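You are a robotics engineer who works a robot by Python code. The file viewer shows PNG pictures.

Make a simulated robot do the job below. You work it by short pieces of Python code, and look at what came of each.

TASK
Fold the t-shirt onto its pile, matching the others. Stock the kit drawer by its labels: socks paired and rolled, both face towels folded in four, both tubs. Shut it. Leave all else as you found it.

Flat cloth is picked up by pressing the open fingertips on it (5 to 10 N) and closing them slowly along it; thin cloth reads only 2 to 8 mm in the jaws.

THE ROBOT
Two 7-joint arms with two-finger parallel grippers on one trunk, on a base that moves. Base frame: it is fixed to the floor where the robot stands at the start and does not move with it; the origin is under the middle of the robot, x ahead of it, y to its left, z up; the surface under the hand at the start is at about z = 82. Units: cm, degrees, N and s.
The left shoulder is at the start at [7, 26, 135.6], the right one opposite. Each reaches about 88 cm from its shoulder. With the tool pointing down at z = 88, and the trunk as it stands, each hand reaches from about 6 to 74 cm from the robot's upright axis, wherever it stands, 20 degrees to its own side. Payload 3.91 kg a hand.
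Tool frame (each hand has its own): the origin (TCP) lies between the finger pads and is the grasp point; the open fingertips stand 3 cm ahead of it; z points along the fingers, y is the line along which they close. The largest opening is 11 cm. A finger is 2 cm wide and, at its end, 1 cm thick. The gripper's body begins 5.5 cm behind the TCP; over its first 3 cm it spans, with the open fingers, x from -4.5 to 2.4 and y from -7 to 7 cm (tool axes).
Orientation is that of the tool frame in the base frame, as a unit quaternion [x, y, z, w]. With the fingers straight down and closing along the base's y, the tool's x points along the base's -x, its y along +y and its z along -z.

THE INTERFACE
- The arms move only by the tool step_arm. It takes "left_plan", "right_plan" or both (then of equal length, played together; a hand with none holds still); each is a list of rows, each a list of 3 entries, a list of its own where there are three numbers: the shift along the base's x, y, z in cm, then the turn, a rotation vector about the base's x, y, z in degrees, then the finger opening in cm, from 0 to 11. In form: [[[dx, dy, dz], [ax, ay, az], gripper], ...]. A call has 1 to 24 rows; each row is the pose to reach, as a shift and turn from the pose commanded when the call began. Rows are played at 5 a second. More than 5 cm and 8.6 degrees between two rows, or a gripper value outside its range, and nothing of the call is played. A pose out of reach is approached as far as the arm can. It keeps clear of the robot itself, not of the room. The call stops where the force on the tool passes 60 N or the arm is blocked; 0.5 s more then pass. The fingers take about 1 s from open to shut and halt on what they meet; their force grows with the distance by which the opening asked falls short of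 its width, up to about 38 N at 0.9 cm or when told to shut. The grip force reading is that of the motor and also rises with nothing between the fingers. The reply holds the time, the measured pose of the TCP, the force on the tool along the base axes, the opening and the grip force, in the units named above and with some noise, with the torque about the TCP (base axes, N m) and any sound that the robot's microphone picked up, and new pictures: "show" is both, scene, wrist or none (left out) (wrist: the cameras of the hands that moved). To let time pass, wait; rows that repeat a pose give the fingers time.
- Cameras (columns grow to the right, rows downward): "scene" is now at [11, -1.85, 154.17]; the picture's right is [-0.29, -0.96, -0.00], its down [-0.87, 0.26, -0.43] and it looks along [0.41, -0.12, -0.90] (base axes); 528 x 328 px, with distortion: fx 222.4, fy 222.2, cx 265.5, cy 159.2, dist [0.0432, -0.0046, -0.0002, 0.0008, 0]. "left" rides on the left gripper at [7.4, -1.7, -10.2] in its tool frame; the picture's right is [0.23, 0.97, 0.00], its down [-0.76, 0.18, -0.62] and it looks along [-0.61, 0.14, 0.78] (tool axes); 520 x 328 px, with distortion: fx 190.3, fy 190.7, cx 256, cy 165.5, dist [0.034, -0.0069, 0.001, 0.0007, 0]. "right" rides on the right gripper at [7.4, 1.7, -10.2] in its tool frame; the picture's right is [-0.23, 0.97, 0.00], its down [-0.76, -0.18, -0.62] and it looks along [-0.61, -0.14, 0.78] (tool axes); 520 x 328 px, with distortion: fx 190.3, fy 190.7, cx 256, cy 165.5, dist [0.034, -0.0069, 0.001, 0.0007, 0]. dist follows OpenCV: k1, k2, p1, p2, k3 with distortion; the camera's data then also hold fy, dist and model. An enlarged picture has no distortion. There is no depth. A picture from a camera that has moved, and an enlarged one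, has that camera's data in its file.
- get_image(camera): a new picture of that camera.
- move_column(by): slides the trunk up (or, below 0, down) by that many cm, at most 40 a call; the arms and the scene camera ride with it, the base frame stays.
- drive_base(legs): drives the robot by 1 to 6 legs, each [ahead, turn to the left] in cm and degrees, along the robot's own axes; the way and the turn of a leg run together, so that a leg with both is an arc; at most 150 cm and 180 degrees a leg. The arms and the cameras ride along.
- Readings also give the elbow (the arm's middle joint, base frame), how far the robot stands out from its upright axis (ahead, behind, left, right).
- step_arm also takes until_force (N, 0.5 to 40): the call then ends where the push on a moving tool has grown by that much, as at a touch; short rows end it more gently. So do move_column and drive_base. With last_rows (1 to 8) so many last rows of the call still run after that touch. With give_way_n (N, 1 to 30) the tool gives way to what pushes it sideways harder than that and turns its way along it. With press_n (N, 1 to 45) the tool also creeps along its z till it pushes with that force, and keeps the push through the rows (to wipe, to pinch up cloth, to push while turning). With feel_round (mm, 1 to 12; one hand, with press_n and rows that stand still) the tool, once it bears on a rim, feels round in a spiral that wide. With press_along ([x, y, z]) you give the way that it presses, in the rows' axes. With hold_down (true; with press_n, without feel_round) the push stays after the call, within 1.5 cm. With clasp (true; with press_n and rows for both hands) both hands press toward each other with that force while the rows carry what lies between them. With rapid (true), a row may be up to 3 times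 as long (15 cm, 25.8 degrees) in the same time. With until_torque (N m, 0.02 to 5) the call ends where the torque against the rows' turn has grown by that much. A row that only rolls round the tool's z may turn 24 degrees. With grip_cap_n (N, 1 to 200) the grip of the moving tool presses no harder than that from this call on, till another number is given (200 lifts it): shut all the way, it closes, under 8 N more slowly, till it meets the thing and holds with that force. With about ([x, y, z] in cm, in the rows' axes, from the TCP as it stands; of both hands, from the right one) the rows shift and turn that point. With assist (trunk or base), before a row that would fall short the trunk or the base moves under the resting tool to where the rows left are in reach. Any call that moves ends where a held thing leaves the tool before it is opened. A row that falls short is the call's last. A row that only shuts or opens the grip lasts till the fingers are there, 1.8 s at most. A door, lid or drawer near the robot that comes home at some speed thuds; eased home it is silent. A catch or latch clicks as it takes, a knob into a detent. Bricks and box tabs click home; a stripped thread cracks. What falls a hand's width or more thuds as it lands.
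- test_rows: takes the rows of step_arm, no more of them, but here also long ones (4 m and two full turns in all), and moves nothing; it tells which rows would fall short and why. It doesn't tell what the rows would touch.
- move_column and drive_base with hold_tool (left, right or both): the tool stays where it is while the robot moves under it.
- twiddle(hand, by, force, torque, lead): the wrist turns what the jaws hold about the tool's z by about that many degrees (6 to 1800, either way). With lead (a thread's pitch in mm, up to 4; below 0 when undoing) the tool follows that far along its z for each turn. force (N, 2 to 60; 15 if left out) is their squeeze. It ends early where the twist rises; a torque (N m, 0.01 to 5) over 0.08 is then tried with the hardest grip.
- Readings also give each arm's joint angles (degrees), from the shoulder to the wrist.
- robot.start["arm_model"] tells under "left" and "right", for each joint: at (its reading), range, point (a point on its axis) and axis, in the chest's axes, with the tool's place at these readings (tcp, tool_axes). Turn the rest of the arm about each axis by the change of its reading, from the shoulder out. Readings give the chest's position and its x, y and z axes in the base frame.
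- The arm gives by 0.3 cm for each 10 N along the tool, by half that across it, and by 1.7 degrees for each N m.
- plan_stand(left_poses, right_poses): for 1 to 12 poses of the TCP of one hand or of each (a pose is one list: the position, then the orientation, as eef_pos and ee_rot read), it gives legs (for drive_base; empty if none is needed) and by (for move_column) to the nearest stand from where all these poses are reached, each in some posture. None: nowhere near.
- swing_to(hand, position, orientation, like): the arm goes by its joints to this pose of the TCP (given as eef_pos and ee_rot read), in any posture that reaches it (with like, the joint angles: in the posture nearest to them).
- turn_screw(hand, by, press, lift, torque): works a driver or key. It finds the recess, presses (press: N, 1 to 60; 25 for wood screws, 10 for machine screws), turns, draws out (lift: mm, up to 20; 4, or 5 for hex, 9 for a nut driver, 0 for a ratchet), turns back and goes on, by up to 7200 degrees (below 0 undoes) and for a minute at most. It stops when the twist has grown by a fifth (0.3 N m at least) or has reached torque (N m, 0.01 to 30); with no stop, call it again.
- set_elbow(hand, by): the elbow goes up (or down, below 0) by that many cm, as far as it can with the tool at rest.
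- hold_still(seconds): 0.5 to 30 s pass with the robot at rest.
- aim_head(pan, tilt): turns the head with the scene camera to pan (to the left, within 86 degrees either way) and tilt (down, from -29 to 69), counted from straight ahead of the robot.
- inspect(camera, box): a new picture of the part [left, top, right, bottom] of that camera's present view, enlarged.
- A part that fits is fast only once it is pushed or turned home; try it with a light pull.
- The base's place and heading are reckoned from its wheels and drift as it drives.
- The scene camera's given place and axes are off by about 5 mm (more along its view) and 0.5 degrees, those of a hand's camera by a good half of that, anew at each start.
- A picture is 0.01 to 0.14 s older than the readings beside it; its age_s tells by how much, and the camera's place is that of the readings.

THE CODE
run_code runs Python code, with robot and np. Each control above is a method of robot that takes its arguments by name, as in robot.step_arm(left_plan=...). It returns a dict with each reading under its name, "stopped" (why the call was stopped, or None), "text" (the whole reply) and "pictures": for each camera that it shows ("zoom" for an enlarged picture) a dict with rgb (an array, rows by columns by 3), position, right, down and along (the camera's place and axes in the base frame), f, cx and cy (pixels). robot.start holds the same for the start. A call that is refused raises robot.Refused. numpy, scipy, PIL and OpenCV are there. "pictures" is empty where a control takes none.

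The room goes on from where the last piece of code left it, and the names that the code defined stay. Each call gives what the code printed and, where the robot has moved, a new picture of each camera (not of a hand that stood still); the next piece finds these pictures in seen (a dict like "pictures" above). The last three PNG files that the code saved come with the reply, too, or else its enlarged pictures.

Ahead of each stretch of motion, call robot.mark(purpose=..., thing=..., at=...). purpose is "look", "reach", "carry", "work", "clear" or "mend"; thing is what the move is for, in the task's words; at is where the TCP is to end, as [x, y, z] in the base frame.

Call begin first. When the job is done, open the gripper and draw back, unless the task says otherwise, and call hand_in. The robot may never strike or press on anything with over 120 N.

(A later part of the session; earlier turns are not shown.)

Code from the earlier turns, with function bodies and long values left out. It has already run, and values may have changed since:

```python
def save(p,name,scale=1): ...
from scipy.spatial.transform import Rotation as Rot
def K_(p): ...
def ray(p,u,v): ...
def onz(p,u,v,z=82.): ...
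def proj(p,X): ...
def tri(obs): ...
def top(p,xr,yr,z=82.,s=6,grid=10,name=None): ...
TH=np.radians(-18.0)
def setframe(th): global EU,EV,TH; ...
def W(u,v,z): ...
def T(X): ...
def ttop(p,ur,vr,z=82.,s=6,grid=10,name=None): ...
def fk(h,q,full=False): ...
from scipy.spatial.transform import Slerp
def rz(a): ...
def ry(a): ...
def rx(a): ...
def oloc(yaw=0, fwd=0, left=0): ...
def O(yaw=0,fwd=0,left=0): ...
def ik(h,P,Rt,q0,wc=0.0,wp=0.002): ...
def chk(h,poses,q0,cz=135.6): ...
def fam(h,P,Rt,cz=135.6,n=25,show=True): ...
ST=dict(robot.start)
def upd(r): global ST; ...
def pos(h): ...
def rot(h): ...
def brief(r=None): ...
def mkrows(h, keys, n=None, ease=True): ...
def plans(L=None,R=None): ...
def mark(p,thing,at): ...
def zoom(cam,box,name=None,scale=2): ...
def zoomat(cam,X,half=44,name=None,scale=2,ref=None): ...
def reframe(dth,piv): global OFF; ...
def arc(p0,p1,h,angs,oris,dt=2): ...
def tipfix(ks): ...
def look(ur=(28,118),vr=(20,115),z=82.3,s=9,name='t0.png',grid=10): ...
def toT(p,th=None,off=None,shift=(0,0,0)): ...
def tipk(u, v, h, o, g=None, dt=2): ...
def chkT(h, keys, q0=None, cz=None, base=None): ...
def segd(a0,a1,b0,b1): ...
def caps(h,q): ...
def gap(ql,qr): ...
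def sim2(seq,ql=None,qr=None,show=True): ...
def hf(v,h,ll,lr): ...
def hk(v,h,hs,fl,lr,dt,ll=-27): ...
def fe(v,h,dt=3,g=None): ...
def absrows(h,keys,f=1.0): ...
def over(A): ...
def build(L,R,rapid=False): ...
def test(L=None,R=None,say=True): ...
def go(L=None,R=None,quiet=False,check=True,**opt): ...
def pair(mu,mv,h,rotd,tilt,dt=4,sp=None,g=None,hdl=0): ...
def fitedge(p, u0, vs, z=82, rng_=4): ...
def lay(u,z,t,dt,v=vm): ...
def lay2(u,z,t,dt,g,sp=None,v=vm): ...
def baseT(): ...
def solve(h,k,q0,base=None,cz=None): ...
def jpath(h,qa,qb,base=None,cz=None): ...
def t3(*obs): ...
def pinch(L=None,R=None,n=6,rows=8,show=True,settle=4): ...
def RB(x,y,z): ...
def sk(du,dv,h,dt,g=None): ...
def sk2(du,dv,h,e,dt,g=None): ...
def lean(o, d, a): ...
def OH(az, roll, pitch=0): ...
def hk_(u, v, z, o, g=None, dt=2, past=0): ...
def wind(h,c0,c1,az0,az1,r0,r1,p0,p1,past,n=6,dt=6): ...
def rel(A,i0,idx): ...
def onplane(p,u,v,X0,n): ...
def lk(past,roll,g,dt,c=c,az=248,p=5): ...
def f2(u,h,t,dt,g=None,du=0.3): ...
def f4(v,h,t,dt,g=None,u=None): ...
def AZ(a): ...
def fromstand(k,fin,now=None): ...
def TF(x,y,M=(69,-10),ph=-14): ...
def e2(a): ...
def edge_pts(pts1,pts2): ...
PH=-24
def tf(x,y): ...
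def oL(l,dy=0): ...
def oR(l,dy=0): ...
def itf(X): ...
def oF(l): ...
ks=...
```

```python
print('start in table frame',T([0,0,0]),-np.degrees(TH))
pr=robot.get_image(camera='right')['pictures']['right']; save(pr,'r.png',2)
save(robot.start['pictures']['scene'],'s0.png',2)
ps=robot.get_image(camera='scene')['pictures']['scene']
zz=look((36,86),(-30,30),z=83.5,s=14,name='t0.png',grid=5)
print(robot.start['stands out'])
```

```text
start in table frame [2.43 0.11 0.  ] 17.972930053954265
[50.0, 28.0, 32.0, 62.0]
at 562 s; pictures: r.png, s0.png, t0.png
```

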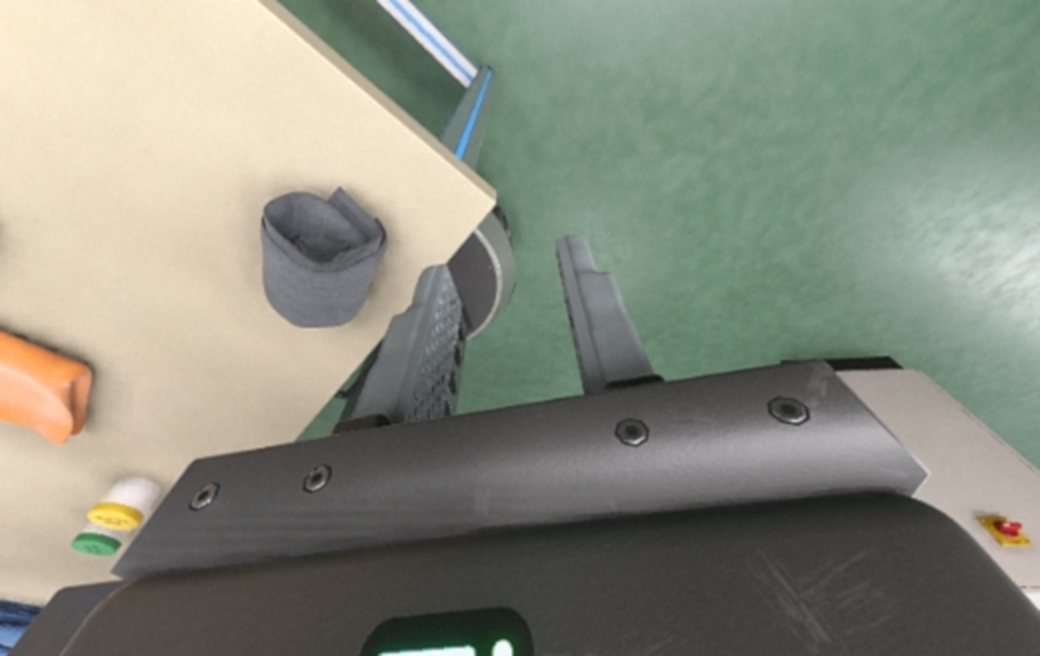

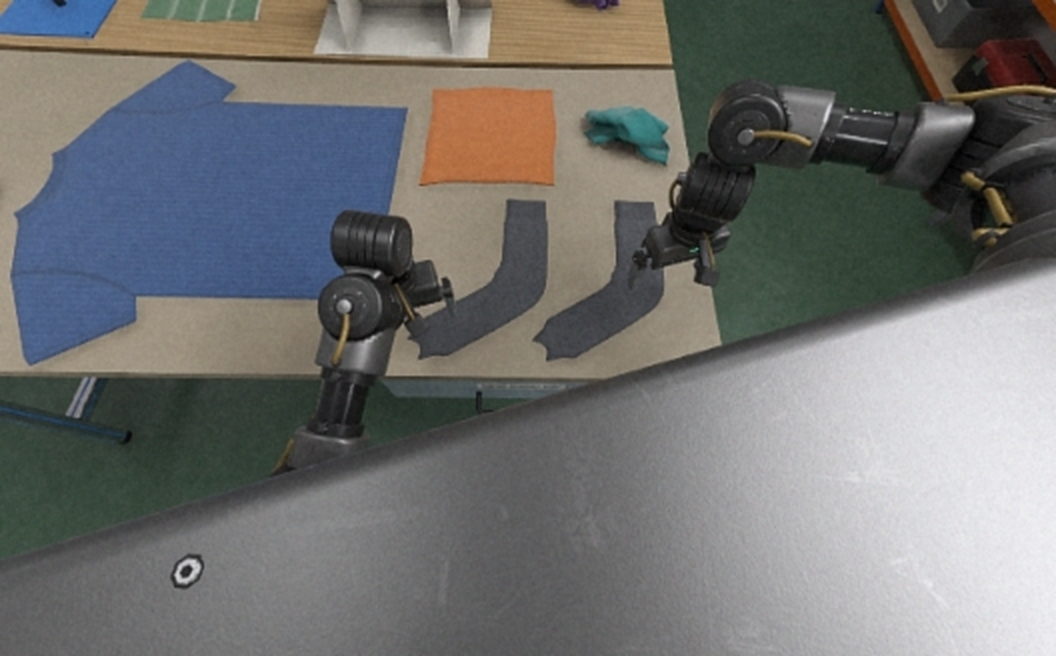

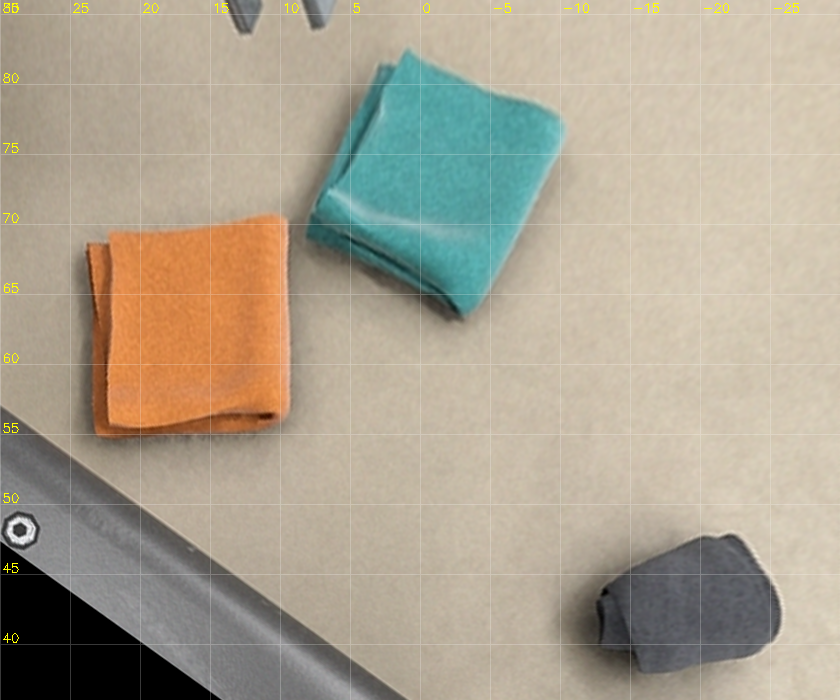

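```python
for px in [(392,181),(447,180),(519,238)]: print(np.round(T(onz(pr,*px,0))))
def simlegs(legs,b=None):
    u,v,h=b or baseT(); out=[]
    for d,a in legs:
        for i in range(20):
            h+=a/40; u+=d/20*np.cos(np.radians(h)); v+=d/20*np.sin(np.radians(h)); h+=a/40
            c=[np.array([u,v])+x*e2(h)+y*e2(h+90) for x,y in[(-2,7),(-2,-7)]]; out.append(max(p[0] for p in c))
        print(np.round([u,v,h],1),'column front u',round(max(out),1)); out=[]
legs=[[-8,38],[-10,28],[-13,0],[-5,-28]]
simlegs(legs)
```

```text
[-111.  -32.    0.]
[-141.  -60.    0.]
[-283.  -78.    0.]
[17.1 20.   2.3] column front u 26.6
[ 7.6 17.2 30.3] column front u 15.1
[-3.6 10.7 30.3] column front u 8.9
[-8.3  9.3  2.3] column front u -2.2
at 562 s; pictures: none, as the robot has not moved
```

```python
mark('reach','kit drawer',W(28,5,75))
r=upd(robot.drive_base(legs=[[-8,38],[-10,28],[-13,0],[-5,-30]])); brief()
ps=r['pictures']['scene']; save(ps,'s.png',2)
```

```text
t=567.8 stopped=None
 left T[37.71 34.68 94.63] F[-0.1  0.   0.1] open 4.08 gf 0.1 q[ 106   56 -106  124  -58    8   -4] el[ 22.  65. 122.]
 right T[ 32.48 -27.19 103.08] F[ 0.2  0.6 -0.1] open 4.02 gf 0.0 q[ 140   54 -128  130  -76   24  -20] el[ 17. -46. 133.]
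 base T[-7.7  9.3] hd 0.7 chest z 115.7
at 568 s; pictures: scene, right, left, s.png
```

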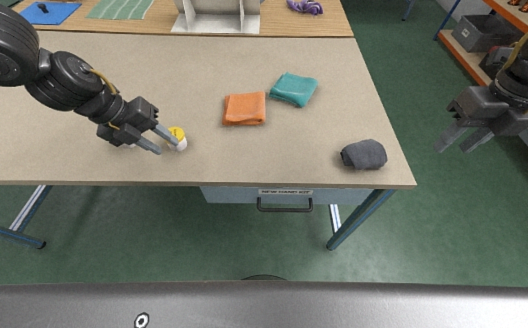

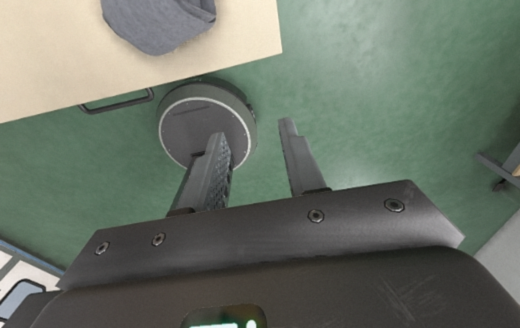

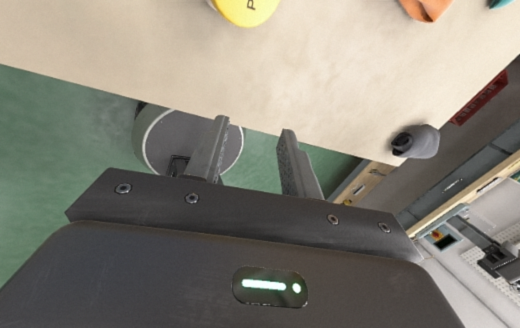

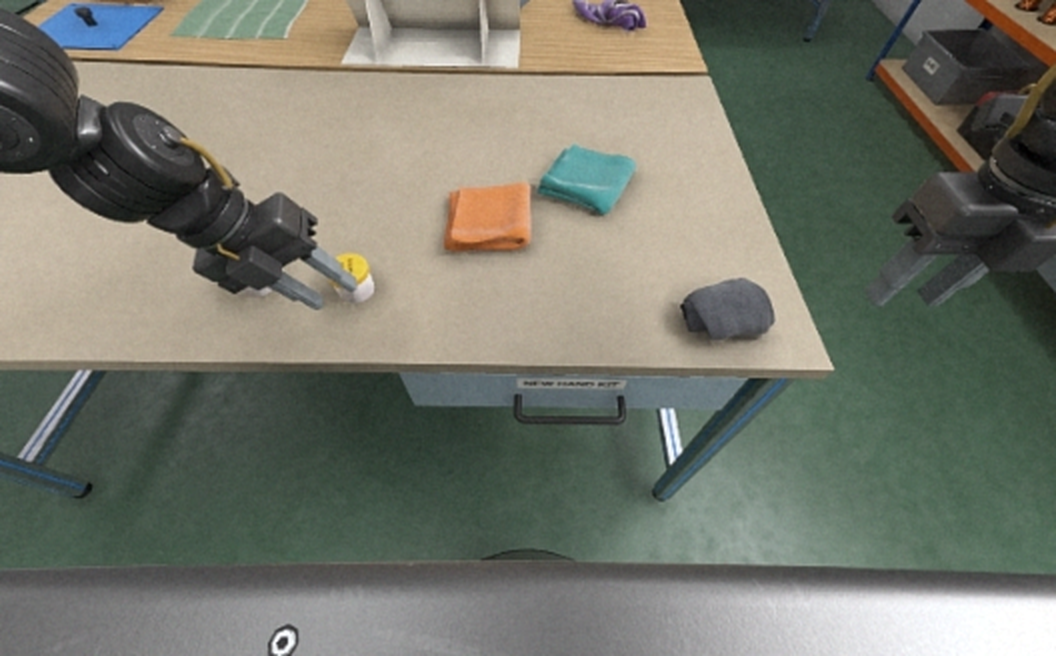

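```python
pr=seen['right']; pl=seen['left']; ps=seen['scene']
print('base centre in right cam',proj(pr,RB(0,0,15)),'left',proj(pl,RB(0,0,15)))
zs=zoom('scene',[190,160,390,284],'zs.png',2)
zs2=zoom('scene',[243,170,331,225],'zs2.png',2)
zr=zoom('right',[60,60,180,136],'zr.png',2)
for px in [(415,185),(300,183),(100,180),(5,179)]: print('front edge',np.round(T(onz(ps,*px,82)),2))
print(np.round(T(onz(pr,283,53,82)),2),np.round(T(onz(pr,0,123,82)),2))
```

```text
base centre in right cam [210.21 133.25] left [193.65 138.48]
front edge [ 34.26 -30.28  82.  ]
front edge [34.39  0.18 82.  ]
front edge [34.81 54.33 82.  ]
front edge [34.97 78.65 82.  ]
[ 34.45 -31.5   82.  ] [34.11 18.15 82.  ]
at 568 s; pictures: zs.png, zs2.png, zr.png
```

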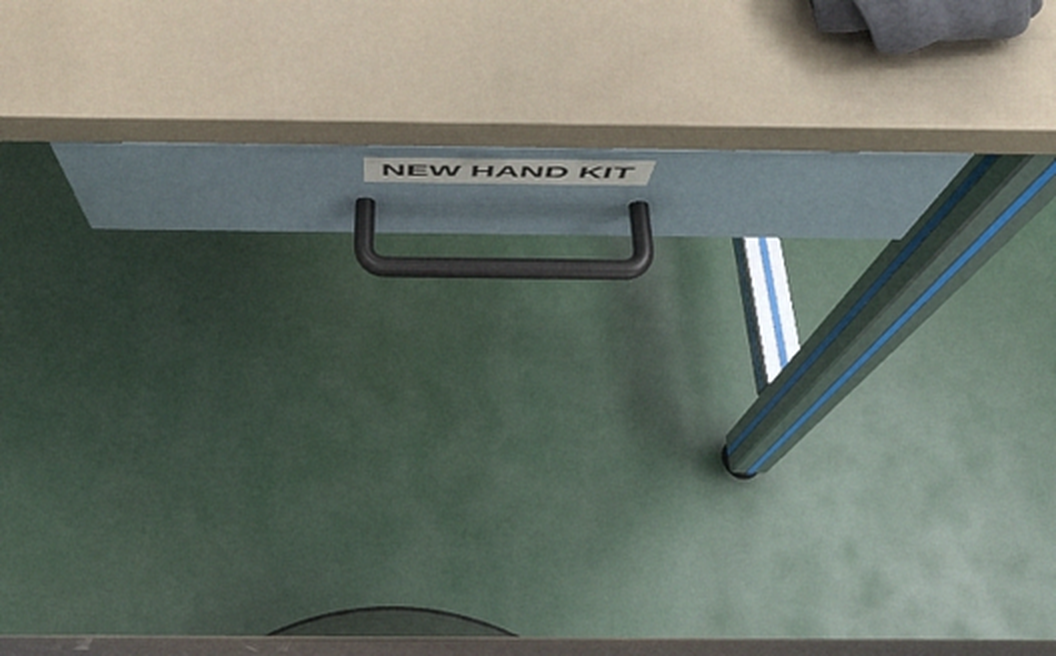

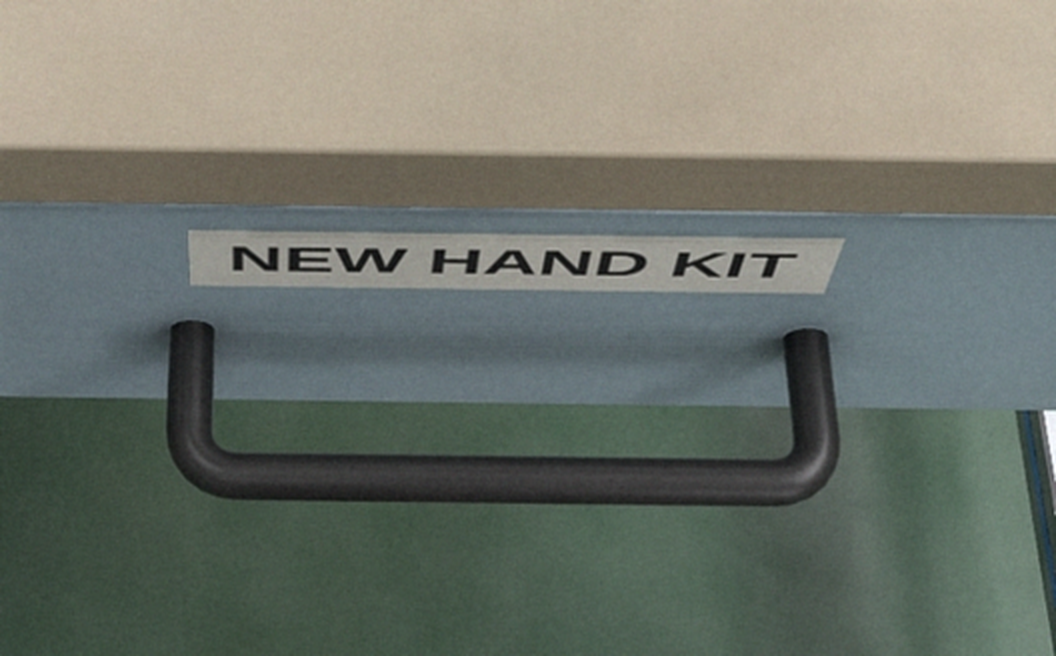

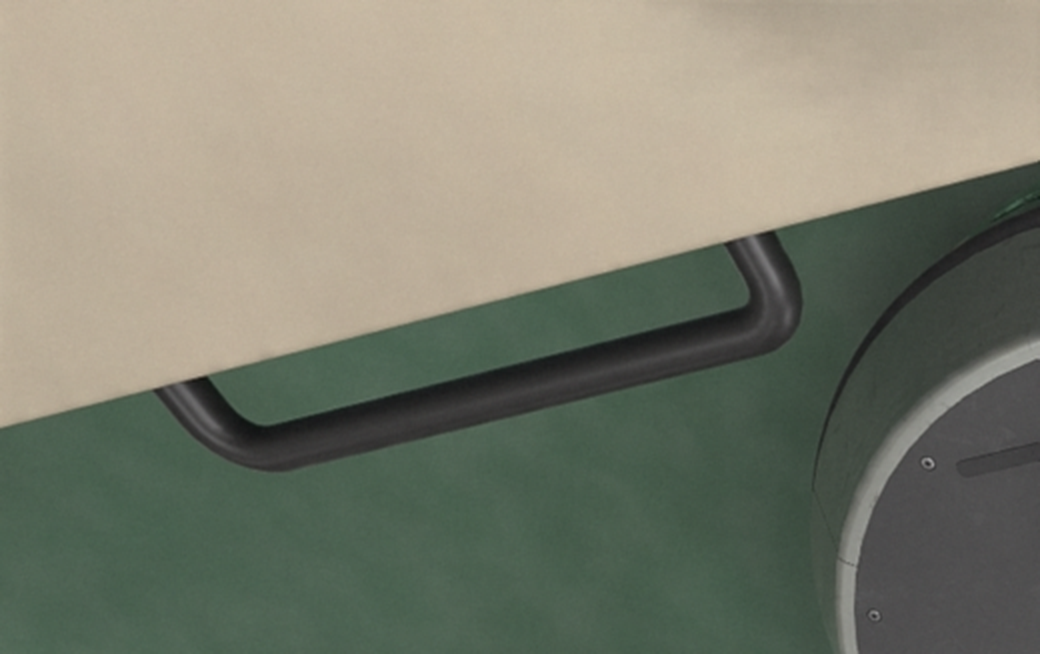

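```python
HL=t3((zs2,197/2,468/2),(zr,243/2,447/2)); HR=t3((zs2,808/2,475/2),(zr,772/2,322/2))
def onu(p,a,b,u): return T(onplane(p,a,b,W(u,0,0),EU))
for nm,p,a,b in [('post L',zs2,192,328),('post R',zs2,806,336),('table under',zs2,500,208),('front TL',zs,50,142),('front BL',zs,92,228),('front BR',zs,895,239),('front TR',zs,975,154)]:
    o=np.array(p['position']); w=ray(p,a/2,b/2); X=o+w*((34.5-T(o)[0])/(w@EU)); print(nm,np.round(T(X),2))
b=baseT(); qr0=np.array(ST['right_joint angles'])
for cz in (115.7,125,135):
  for yaw in (90,270):
    q=qr0; out=[]
    for u,l in [(29,35),(20,25),(10,15),(0,5),(-4,0)]:
        k=(W(u,1,74),lean(O(yaw),EU,l)); q,e,ea=solve('right',k,q,b,cz); out.append('%s %.1f/%.1f'%(np.round(q).astype(int),e,ea))
    print(cz,yaw); print('   '+'\n   '.join(out))
```

```text
[30.68 11.41 72.43] [0.01 0.01]
[30.66 -3.83 72.48] [0. 0.]
post L [34.5  11.65 72.43]
post R [34.5  -4.2  72.34]
table under [34.5   4.18 79.17]
front TL [34.5  28.29 79.24]
front BL [34.5 28.4 68.2]
front BR [ 34.5  -20.52  67.87]
front TR [ 34.5  -20.99  78.98]
115.7 90
   [  85  -23 -145  126  -84  -49  165] 0.2/0.9
   [  82  -23 -139  135  -84  -44  168] 0.8/4.2
   [  75  -23 -134  141  -84  -40  170] 1.7/8.4
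   [  63  -23 -132  142  -84  -39  171] 2.4/11.9
   [  58  -23 -133  142  -84  -40  171] 2.4/12.2
115.7 270
   [  85  -23 -145  126  -84  -49  -15] 0.2/0.9
   [  82  -23 -139  135  -84  -44  -12] 0.8/4.2
   [  75  -23 -134  141  -84  -40  -10] 1.7/8.4
   [  63  -23 -132  142  -84  -39   -9] 2.4/11.9
   [  58  -23 -133  142  -84  -40   -9] 2.4/12.2
125 90
   [  39   24 -100  112  -19  -89   28] 0.0/0.0
   [ 24  25 -91 120 -14 -95  15] 0.0/0.0
   [  13   25  -91  126  -11 -101   12] 0.0/0.0
   [   4   25  -93  127  -11 -103   14] 0.0/0.0
   [  -1   25  -92  127  -10 -103   13] 0.0/0.0
125 270
   [  69  -13 -144  108  -81  -60  -36] 0.0/0.1
   [  67  -20 -147  117  -84  -54  -22] 0.1/0.6
   [  60  -23 -147  123  -84  -51  -16] 0.5/2.7
   [  51  -23 -146  125  -84  -51  -15] 0.9/4.5
   [  46  -23 -146  125  -84  -51  -16] 0.8/4.0
135 90
   [  47   14 -124   93  -10  -75   43] 0.0/0.0
   [  36   18 -113  101  -17  -79   39] 0.0/0.0
   [  23   21 -105  106  -21  -83   36] 0.0/0.0
   [  11   22 -101  108  -24  -85   34] 0.0/0.0
   [  5  23 -96 108 -26 -84  32] 0.0/0.0
135 270
   [  58   -5 -144   90  -47  -66  -77] 0.0/0.0
   [  47    6 -126   97  -57  -73  -87] 0.0/0.0
   [  27   14 -105  103  -64  -81 -101] 0.0/0.0
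   [  12   17  -96  105  -62  -84 -112] 0.0/0.0
   [   7   18  -93  105  -59  -83 -118] 0.0/0.0
at 568 s; pictures: none, as the robot has not moved
```

```python
def hkey(u,v,l,yaw,g=None,dt=2,back=1.3): 
    o=lean(O(yaw),EU,l); return (W(u,v,72.45)-back*o.apply([0,0,1]),o,g,dt)
for cz in (128,135,142):
  for yaw in (270,90):
    q=qr0; out=[]; dz=cz-115.7
    k0=(pos('right')+[0,0,dz],rot('right')); k1=hkey(30.7,-0.5,45,yaw,back=9)
    sl=Slerp([0,1],Rot.concatenate([k0[1],k1[1]])) if 'Slerp' in globals() else None
    for s in np.linspace(0.1,1,10):
        dr=(k1[1]*k0[1].inv()).as_rotvec(); k=(k0[0]+s*(k1[0]-k0[0]),Rot.from_rotvec(s*dr)*k0[1]); q,e,ea=solve('right',k,q,b,cz)
        if s in(0.5,1): out.append('%s %.1f/%.1f'%(np.round(q).astype(int),e,ea))
    for u,l in [(30.7,45),(22,35),(12,20),(2,8),(-3,0)]:
        q,e,ea=solve('right',hkey(u,-0.5,l,yaw),q,b,cz); out.append('%s %.1f/%.1f'%(np.round(q).astype(int),e,ea))
    print(cz,yaw); print('   '+'\n   '.join(out))
```

```text
128 270
   [ 111    0 -147  144  -57  -34   -2] 1.6/3.4
   [  69  -14 -147  114  -84  -64  -27] 2.5/12.2
   [  60  -11 -147   97  -84  -72  -36] 0.4/1.7
   [  59  -13 -147  107  -84  -66  -31] 1.1/4.8
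   [  56  -16 -147  116  -84  -58  -25] 0.7/3.9
   [  48  -18 -147  119  -84  -56  -21] 0.6/3.5
   [  43  -19 -147  120  -84  -55  -21] 0.2/1.2
128 90
   [ 110   34 -147  144  -33  -42   38] 1.9/3.4
   [  48   18 -120  118  -27 -104   56] 0.0/0.0
   [  54   12 -129  104  -31  -89   69] 0.0/0.0
   [  41   19 -115  112  -34  -94   58] 0.0/0.0
   [ 21  26 -98 120 -27 -95  35] 0.0/0.0
   [  7  27 -93 122 -22 -96  25] 0.0/0.0
   [ -3  28 -86 123 -17 -95  15] 0.0/0.0
135 270
   [ 102   -1 -147  144  -66  -43    6] 0.5/0.9
   [  42   10 -118  101  -66  -98  -86] 0.0/0.0
   [  54   -1 -145   87  -37  -79  -88] 0.0/0.0
   [  47    6 -134   96  -43  -83  -93] 0.0/0.0
   [  34   14 -116  103  -52  -82 -102] 0.0/0.0
   [  18   18 -104  106  -56  -83 -110] 0.0/0.0
   [   9   20  -95  106  -59  -81 -116] 0.0/0.0
135 90
   [ 102   33 -147  144  -33  -52   38] 0.4/0.7
   [  48   10 -129  104  -38  -96   77] 0.0/0.0
   [  54    2 -144   88  -25  -80   79] 0.0/0.0
   [  47    7 -134   97  -32  -83   76] 0.0/0.0
   [  33   16 -117  104  -41  -83   67] 0.0/0.0
   [  18   20 -104  107  -46  -83   60] 0.0/0.0
   [  8  22 -94 107 -50 -82  54] 0.0/0.0
142 270
   [  95    0 -147  141  -72  -47    8] 0.0/0.0
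   [  47   -7 -147   83  -61  -82  -62] 0.0/0.0
   [  44    2 -147   70    5  -71 -127] 0.0/0.1
   [  40    6 -142   81    3  -74 -131] 0.0/0.0
   [  33   12 -130   90   -9  -72 -132] 0.0/0.0
   [  24   15 -123   93  -18  -71 -130] 0.0/0.0
   [  19   16 -117   93  -27  -68 -128] 0.0/0.0
142 90
   [  83   43 -123  141  -54  -55   37] 0.0/0.0
   [  48   -2 -144   87  -40  -85   95] 0.0/0.0
   [  44    2 -147   70    6  -71   52] 0.0/0.1
   [  39    7 -141   81   10  -73   41] 0.0/0.0
   [  30   15 -127   90    3  -72   33] 0.0/0.0
   [  18   19 -116   93   -3  -72   29] 0.0/0.0
   [  10   21 -106   93  -12  -70   27] 0.0/0.0
at 568 s; pictures: none, as the robot has not moved
```

```python
mark('reach','kit drawer',hkey(30.7,0,45,90)[0])
r=upd(robot.move_column(by=16,hold_tool='both')); brief()
KR=[(W(26,-17,90),lean(O(140),EU,18),3,5),hkey(30.7,0,45,90,2.8,6,back=7.5)]
test(None,KR)
test(None,KR+[hkey(30.7,0,45,90,2.8,3),hkey(22,0,35,90),hkey(12,0,20,90),hkey(2,0,8,90)])
q=np.array(ST['right_joint angles'])
for k in KR+[hkey(30.7,0,45,90,2.8,3),hkey(22,0,35,90),hkey(12,0,20,90),hkey(2,0,8,90)]:
    q,e,ea=solve('right',k,q); print(np.round(q),round(e,2),round(ea,2))
```

```text
t=570.9 stopped=None
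 left T[37.66 34.68 94.59] F[-0.2  0.2  0. ] open 4.08 gf 0.1 q[  86   52 -113  115  -43   -6  -20] el[ 24.  64. 128.]
 right T[ 32.45 -27.2  103.02] F[-0.2  0.5 -0.2] open 4.02 gf 0.1 q[ 116   54 -134  128  -63   -1  -21] el[ 23. -46. 140.]
 base T[-7.7  9.3] hd 0.7 chest z 131.5
TEST(13 rows): right hand would fall short: row 9, 10, 11, 12, 13 (row 9: joint 3, 5 at its end (1 is at the shoulder); short by 2.7 cm and 7.0 degrees; another posture of the arm reaches the last pose; with assist the robot looks for a place from which the rows are in reach)
TEST(23 rows): right hand would fall short: row 9, 10, 11, 12, 13, 14 (row 9: joint 3, 5 at its end (1 is at the shoulder); short by 3.7 cm and 8.0 degrees; another posture of the arm reaches the last pose; with assist the robot looks for a place from which the rows are in reach)
[  83.   33. -133.  139.  -63.  -55.   51.] 0.02 0.07
[  47.   13. -121.  108.  -42.  -98.   72.] 0.0 0.02
[  54.    5. -135.   95.  -36.  -84.   81.] 0.0 0.03
[  43.   13. -121.  104.  -42.  -89.   74.] 0.0 0.0
[  24.   21. -101.  111.  -44.  -90.   54.] 0.0 0.02
[  7.  24. -90. 115. -41. -91.  42.] 0.0 0.02
at 571 s; pictures: scene
```

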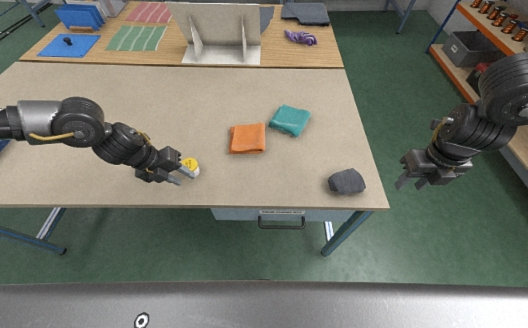

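```python
kpre=hkey(30.7,0,45,90,2.8,6,back=8)
q0=np.array(ST['right_joint angles'])
def fkT(h,q):
    p,Rm=fk(h,q); b=ST['robot x, y, heading']; P=RB(*p)+[0,0,ST['chest position'][2]]; return P,rz(b[2])*Rot.from_matrix(Rm)
for like in ([47,13,-121,108,-42,-98,72],[40,22,-105,108,-10,-98,35]):
    q1,e,ea=solve('right',kpre,np.array(like,float)); print(np.round(q1),e,ea)
    for s in np.linspace(0,1,9):
        P,o=fkT('right',q0+s*(q1-q0)); pts=[T(P+o.apply(a)) for a in [(0,2,3),(0,-2,3),(0,7,-5.5),(0,-7,-5.5),(7.4,1.7,-10.2)]]
        print('  ',[tuple(np.round(p).astype(int).tolist()) for p in pts])
for alt in ([(W(24,-20,86),lean(O(135),EU,5),3,5),hkey(30.7,-1,38,90,2.8,6,back=7)],):
    test(None,alt)
```

```text
[  45.   14. -118.  108.  -45.  -99.   73.] 0.0012611131786767163 0.008799319886061061
   [(32, -29, 100), (32, -25, 100), (32, -34, 109), (32, -20, 109), (40, -29, 113)]
   [(35, -28, 96), (36, -24, 96), (33, -32, 105), (35, -18, 104), (41, -28, 110)]
   [(37, -25, 92), (38, -21, 92), (33, -29, 100), (38, -16, 100), (41, -26, 107)]
   [(37, -22, 88), (39, -18, 88), (33, -26, 96), (39, -13, 97), (40, -24, 103)]
   [(37, -18, 84), (39, -15, 85), (31, -22, 91), (39, -10, 93), (37, -21, 99)]
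   [(36, -14, 80), (38, -11, 82), (28, -17, 86), (37, -7, 91), (34, -18, 94)]
   [(33, -9, 77), (36, -7, 79), (25, -11, 82), (35, -4, 89), (29, -15, 90)]
   [(30, -4, 75), (33, -3, 78), (21, -6, 79), (31, -2, 88), (23, -11, 87)]
   [(26, 0, 75), (29, 0, 77), (16, 0, 77), (26, 0, 87), (17, -7, 84)]
[  50.   13. -127.  109.  -27.  -98.   64.] 0.0034408686644458175 0.028933365262590684
   [(32, -29, 100), (32, -25, 100), (32, -34, 109), (32, -20, 109), (40, -29, 113)]
   [(35, -27, 96), (36, -23, 96), (33, -32, 105), (35, -18, 104), (41, -27, 110)]
   [(37, -24, 92), (38, -20, 92), (34, -29, 100), (37, -15, 100), (41, -25, 106)]
   [(38, -21, 88), (39, -17, 88), (33, -25, 95), (39, -12, 97), (40, -23, 102)]
   [(37, -17, 84), (39, -13, 85), (31, -21, 90), (38, -9, 94), (37, -21, 98)]
   [(36, -12, 80), (38, -10, 82), (28, -16, 86), (37, -6, 91), (34, -18, 94)]
   [(33, -8, 77), (36, -6, 80), (25, -11, 82), (35, -4, 89), (29, -15, 90)]
   [(30, -4, 76), (33, -3, 78), (21, -5, 79), (31, -2, 88), (23, -11, 87)]
   [(26, 0, 75), (29, 0, 77), (16, 0, 77), (26, 0, 87), (17, -7, 84)]
TEST(13 rows): every row is in reach
at 571 s; pictures: scene
```

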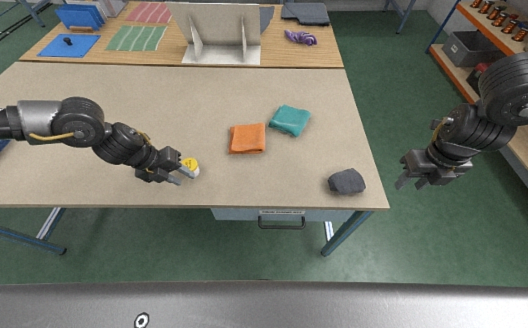

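```python
for l in (45,42,40):
    KR=[(W(24,-20,85),lean(O(132),EU,5),2.8,5),hkey(30.7,-0.5,l,90,2.8,6,back=7)]
    print(l); test(None,KR+[hkey(30.7,-0.5,l,90,2.8,3),hkey(22,-0.5,l-8,90),hkey(12,-0.5,20,90),hkey(2,-0.5,8,90)])
```

```text
45
TEST(24 rows): every row is in reach
42
TEST(24 rows): every row is in reach
40
TEST(24 rows): right hand would fall short: row 12, 13, 14 (row 12: joint 3, 5 at its end (1 is at the shoulder); short by 1.7 cm and 5.0 degrees; another posture of the arm reaches the last pose; with assist the robot looks for a place from which the rows are in reach)
at 571 s; pictures: scene
```

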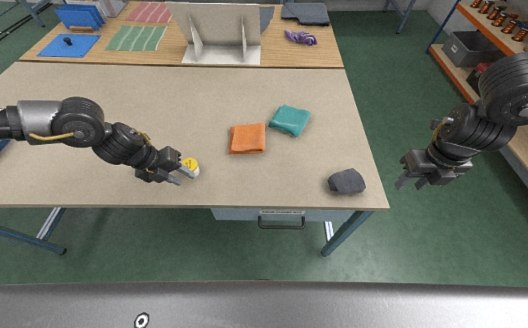

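```python
KR=[(W(24,-20,85),lean(O(132),EU,5),2.8,5),hkey(30.7,-0.3,45,90,2.8,6,back=7)]
mark('reach','kit drawer',hkey(30.7,-0.3,45,90)[0])
r=go(R=KR)
pr=robot.get_image(camera='right')['pictures']['right']
zr=zoom('right',[150,20,370,160],'zr.png',1.8)
for v in (-3.8,0,11.4): print(np.round(1.8*np.array(proj(zr,W(30.7,v,72.45)))))
```

```text
t=575.5 stopped=None
 left T[37.69 34.7  94.63] F[-0.1  0.   0.1] open 4.08 gf 0.0 q[  85   52 -113  114  -43   -6  -20] el[ 24.  64. 128.]
 right T[25.8  -0.43 77.44] F[-0.4  0.9 -0.4] open 2.72 gf 0.0 q[  53   10 -135  108  -12  -95   57] el[ 28. -21. 107.]
 base T[-7.7  9.3] hd 0.7 chest z 131.7
 right joints allow a turn about the tool's z of: [130.0, -260.0]
[408. 240.]
[452. 414.]
[534. 746.]
at 576 s; pictures: scene, right, zr.png
```

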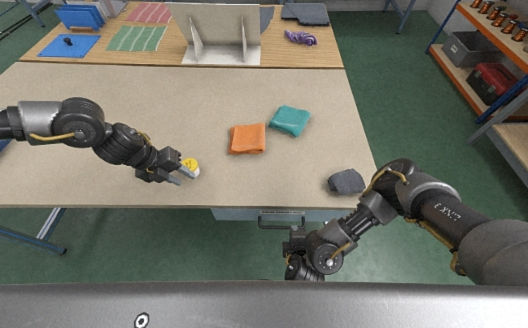

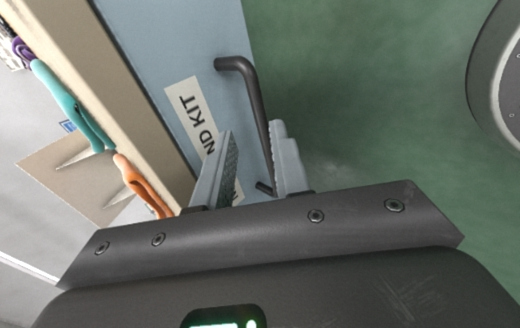

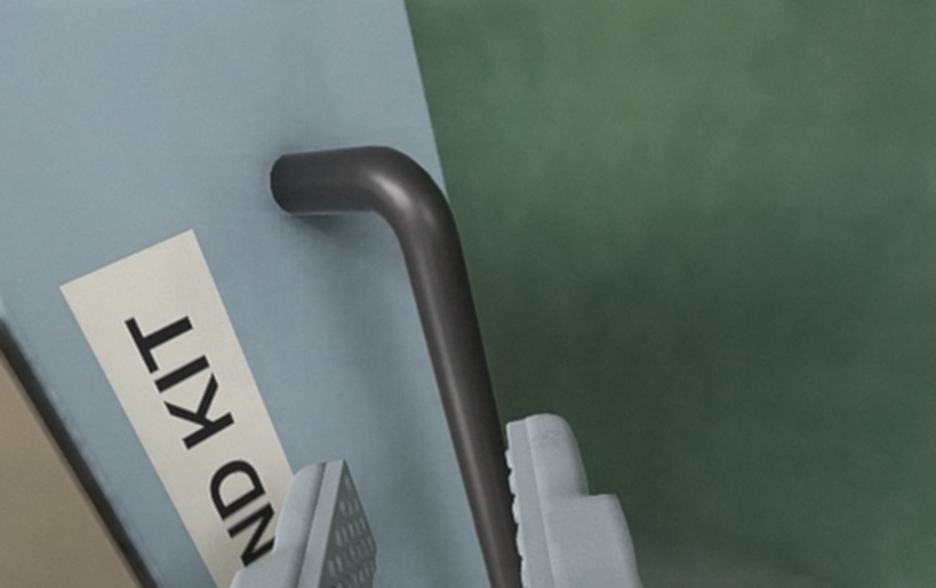

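```python
print(np.round(T(onplane(zr,283/1.8,183/1.8,W(34.15,0,0),EU)),2),np.round(T(onplane(zr,283/1.8,183/1.8,W(0,-4.2,0),EV)),2))
for u in (30.1,30.35,30.7): print(u,np.round(T(onplane(zr,472/1.8,414/1.8,W(u,0,0),EU)),2))
HU,HZ=30.35,72.2
def hkey(u,v,l,yaw=90,g=None,dt=2,back=1.2): 
    o=lean(O(yaw),EU,l); return (W(u,v,HZ)-back*o.apply([0,0,1]),o,g,dt)
k=hkey(HU,0.3,45,90,2.8,5)
mark('reach','kit drawer',k[0])
r=go(R=[k],until_force=6)
if not r['stopped']:
    r=go(R=[(None,None,0,2),(None,None,0,2)])
zr=zoom('right',[150,60,370,200],'zr.png',1.8)
```

```text
[34.15 -5.01 72.65] [39.13 -4.2  69.49]
30.1 [30.1  -0.06 72.37]
30.35 [30.35  0.09 72.15]
30.7 [30.7   0.3  71.86]
t=578.4 stopped=None
 left T[37.69 34.69 94.63] F[-0.1  0.2  0.2] open 4.08 gf 0.0 q[  85   52 -113  114  -43   -6  -20] el[ 24.  64. 128.]
 right T[29.48  0.36 73.05] F[ 0.5 -0.1  0. ] open 2.72 gf 0.1 q[  53    7 -138   95  -11  -85   59] el[ 29. -19. 107.]
 base T[-7.7  9.3] hd 0.7 chest z 131.7
 right joints allow a turn about the tool's z of: [270.0, -300.0]
t=580.0 stopped=None
 left T[37.7  34.68 94.64] F[-0.2  0.2  0.2] open 4.08 gf 0.0 q[  85   52 -113  114  -43   -6  -20] el[ 24.  64. 128.]
 right T[29.48  0.27 73.03] F[-1.6 -1.3  0.4] open 1.18 gf 38.3 q[  53    7 -138   96  -11  -85   59] el[ 29. -19. 107.]
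 base T[-7.7  9.3] hd 0.7 chest z 131.7
 left_mean force: [-0.13, 0.17, 0.19]
 right_mean force: [-0.16, 0.27, 0.15]
 right joints allow a turn about the tool's z of: [270.0, -300.0]
at 580 s; pictures: scene, right, zr.png
```

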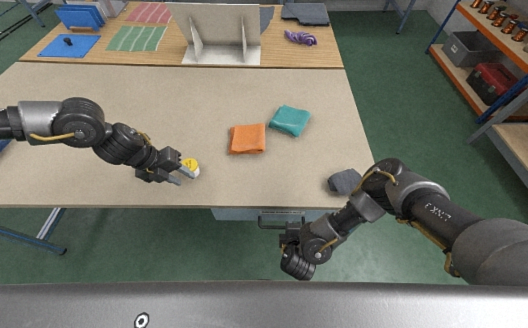

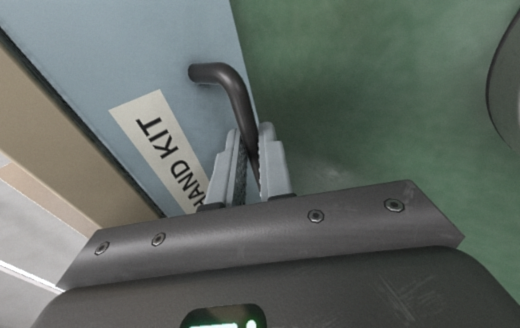

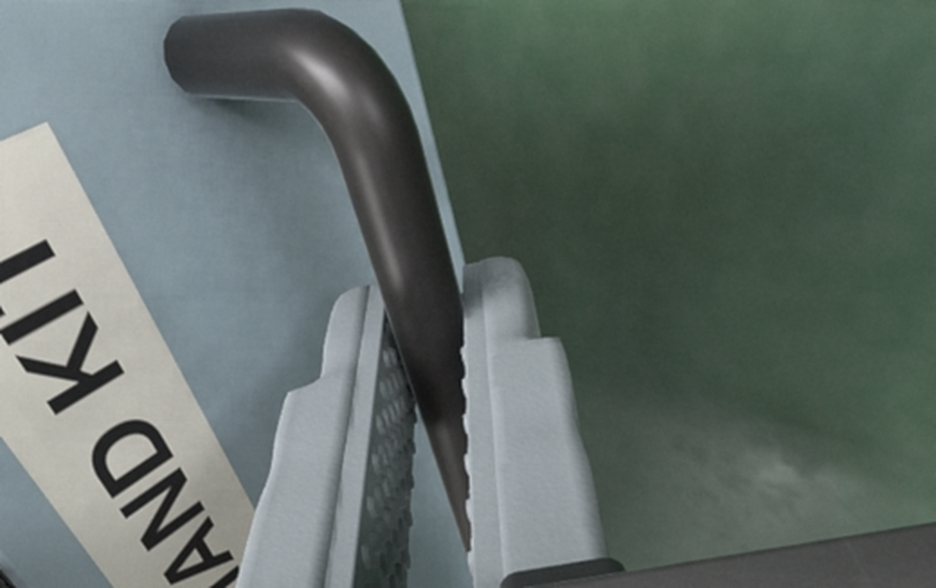

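```python
P0=pos('right').copy(); o0=rot('right')
for d in (16,20,24,28): print(d,end=' '); test(None,[(P0-d*EU,o0,0,int(d/2))])
mark('work','kit drawer',P0-18*EU)
r=go(R=[(P0-18*EU,o0,0,12)],until_force=25,give_way_n=8)
zs=zoom('scene',[190,180,380,298],'zs.png',2)
```

```text
16 TEST(8 rows): every row is in reach
20 TEST(10 rows): every row is in reach
24 TEST(12 rows): every row is in reach
28 TEST(14 rows): right hand would fall short: row 13, 14 (row 13: the arm would meet the robot's body; short by 0.5 cm and 0.0 degrees; no clear posture reaches the last pose from here; it does with the base -10.0 cm ahead and 0.0 to the left; it does with the tool turned by [-4.0, 12.0, -7.0] degrees about the base axes; with assist the robot looks for a place from which the rows are in reach)
t=587.6 stopped=None
 left T[37.71 34.67 94.62] F[-0.3  0.1  0.2] open 4.08 gf 0.0 q[  85   52 -113  114  -43   -6  -20] el[ 24.  64. 128.]
 right T[11.71  0.2  73.02] F[ 2.5 -4.9 -0.2] open 1.18 gf 37.8 q[  39    0 -148  102   -9 -108   67] el[ 21. -15. 101.]
 base T[-7.7  9.3] hd 0.7 chest z 131.7
 right joints allow a turn about the tool's z of: [100.0, -50.0]
at 588 s; pictures: scene, right, zs.png
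```

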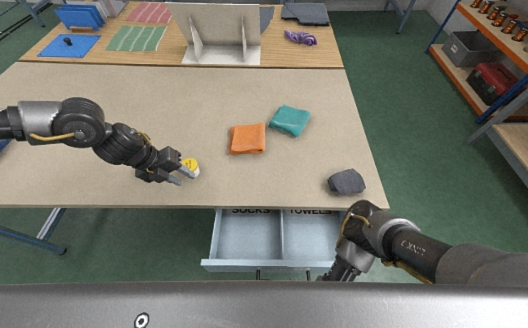

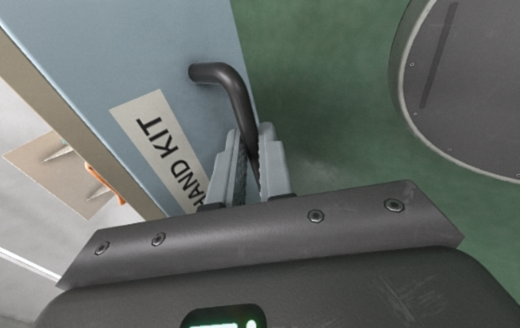

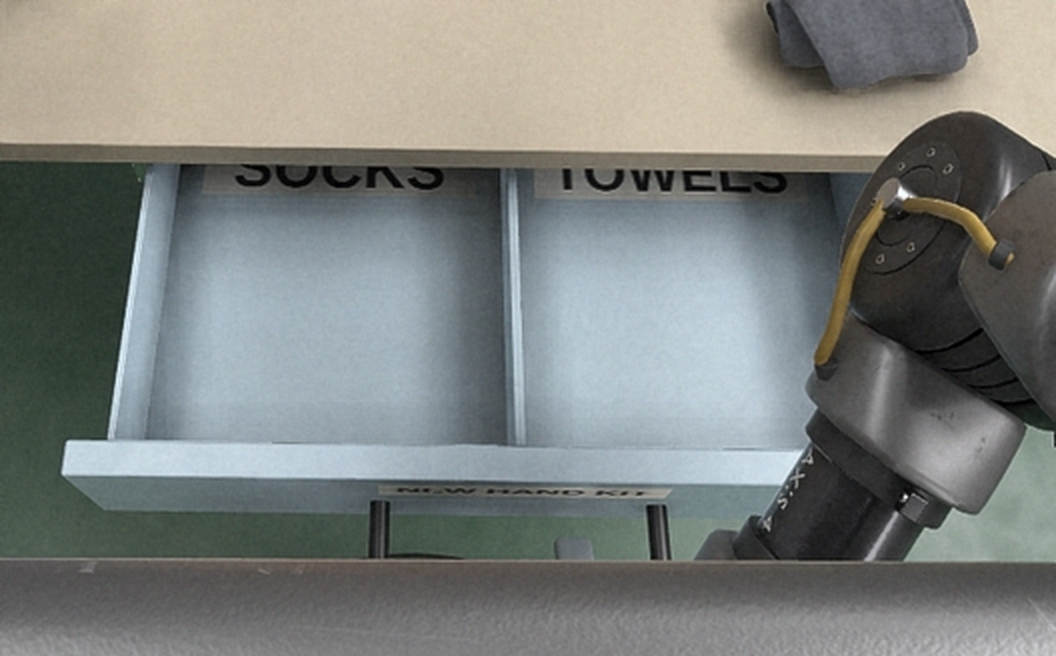

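```python
Hc=T(pos('right')+1.2*rot('right').apply([0,0,1])); print(Hc)
HZ=Hc[2]; v_=Hc[1]-0.15
KR=[hkey(7,v_,30,90,0,3),hkey(1.5,v_,15,90,0,3),hkey(-3.5,v_,2,90,0,3)]
t=test(None,KR)
q=np.array(ST['right_joint angles'])
for k in KR: q,e,ea=solve('right',k,q); print(np.round(q),round(e,2),round(ea,2))
if 'every row' in t:
    mark('work','kit drawer',KR[-1][0])
    r=go(R=KR,until_force=12,grip_cap_n=10)
    zs=zoom('scene',[190,180,380,298],'zs.png',2)
```

```text
[12.56  0.2  72.17]
TEST(9 rows): every row is in reach
[  32.   10. -132.  109.  -24. -101.   66.] 0.0 0.01
[  21.   18. -116.  113.  -29.  -94.   54.] 0.0 0.01
[  4.  24. -95. 114. -30. -89.  35.] 0.0 0.02
t=594.2 stopped=None
 left T[37.7  34.66 94.64] F[-0.1  0.3  0.1] open 4.08 gf 0.1 q[  85   52 -113  114  -42   -6  -20] el[ 24.  64. 128.]
 right T[-3.58  0.15 73.54] F[ 1.8 -4.1  3.9] open 1.21 gf 11.0 q[   6   24 -100  114  -17  -90   27] el[  3. -30.  96.]
 base T[-7.7  9.3] hd 0.7 chest z 131.8
 right joints allow a turn about the tool's z of: [50.0, -240.0]
at 594 s; pictures: scene, right, zs.png
```

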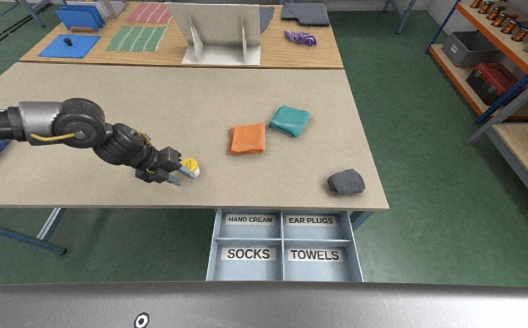

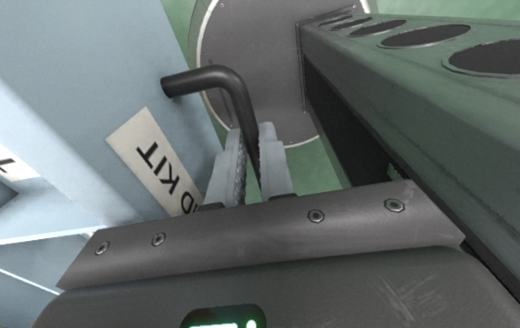

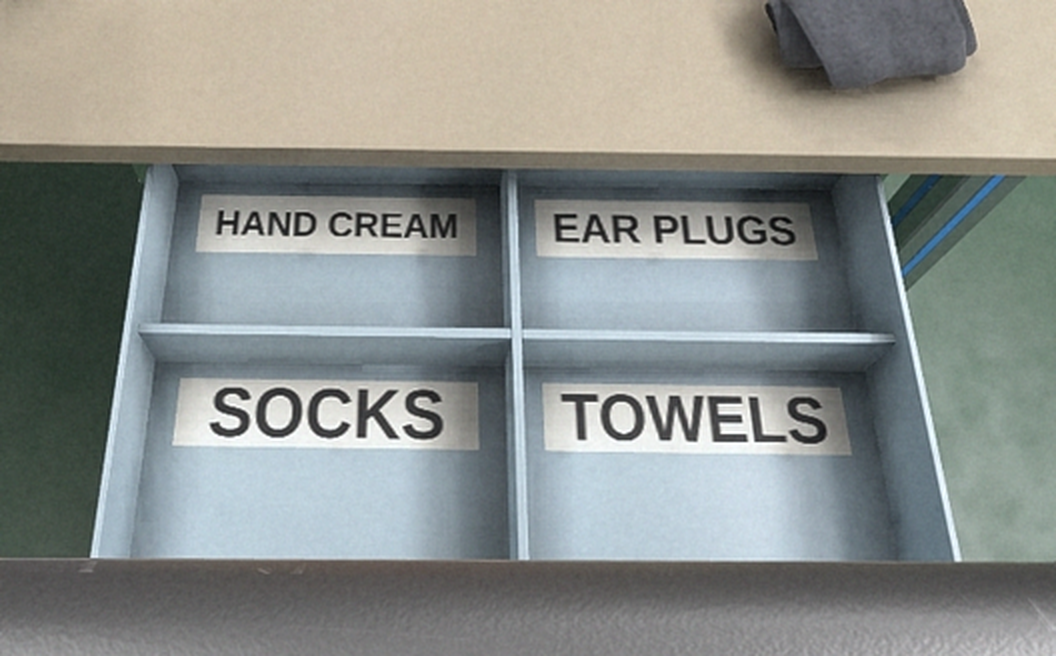

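```python
zd=zs
for zf in (68.5,69.3):
    print('floor',zf)
    for nm,a,c in [('rear-left corner',178,181),('rear-right corner',833,190),('div foot L',157,362),('div foot R',868,373),('left wall foot',133,555),('right wall foot',905,558),('centre foot L',508,500),('centre foot R',529,500)]:
        print('  ',nm,np.round(T(onz(zd,a/2,c/2,zf)),2))
    fl=T(onz(zd,157/2,362/2,zf)); fr=T(onz(zd,868/2,373/2,zf))
    print('   div top L',np.round(T(onplane(zd,140/2,331/2,W(fl[0],0,0),EU)),2),'R',np.round(T(onplane(zd,893/2,343/2,W(fr[0],0,0),EU)),2))
    print('   wall top L',np.round(T(onplane(zd,97/2,555/2,W(0,fl[1],0),EV)),2),'R',np.round(T(onplane(zd,953/2,558/2,W(0,fr[1],0),EV)),2))
pr=robot.get_image(camera='right')['pictures']['right']; save(pr,'r.png',2)
pl=robot.get_image(camera='left')['pictures']['left']; save(pl,'l.png',2)
zz=look((34,86),(-30,58),z=83.5,s=11,name='t0.png',grid=5)
```

```text
floor 68.5
   rear-left corner [37.69 26.6  68.5 ]
   rear-right corner [ 37.59 -18.99  68.5 ]
   div foot L [25.51 26.43 68.5 ]
   div foot R [ 25.39 -19.06  68.5 ]
   left wall foot [14.51 26.38 68.5 ]
   right wall foot [ 14.91 -19.22  68.5 ]
   centre foot L [17.74  4.13 68.5 ]
   centre foot R [17.75  2.86 68.5 ]
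   div top L [25.51 26.22 75.54] R [ 25.39 -18.51  75.43]
   wall top L [13.43 26.43 77.4 ] R [ 13.97 -19.06  76.45]
floor 69.3
   rear-left corner [37.37 26.43 69.3 ]
   rear-right corner [ 37.27 -18.71  69.3 ]
   div foot L [25.31 26.27 69.3 ]
   div foot R [ 25.19 -18.79  69.3 ]
   left wall foot [14.42 26.21 69.3 ]
   right wall foot [ 14.82 -18.94  69.3 ]
   centre foot L [17.61  4.18 69.3 ]
   centre foot R [17.63  2.92 69.3 ]
   div top L [25.31 26.06 76.27] R [ 25.19 -18.24  76.17]
   wall top L [13.35 26.27 78.12] R [ 13.88 -18.79  77.17]
at 594 s; pictures: r.png, l.png, t0.png
```

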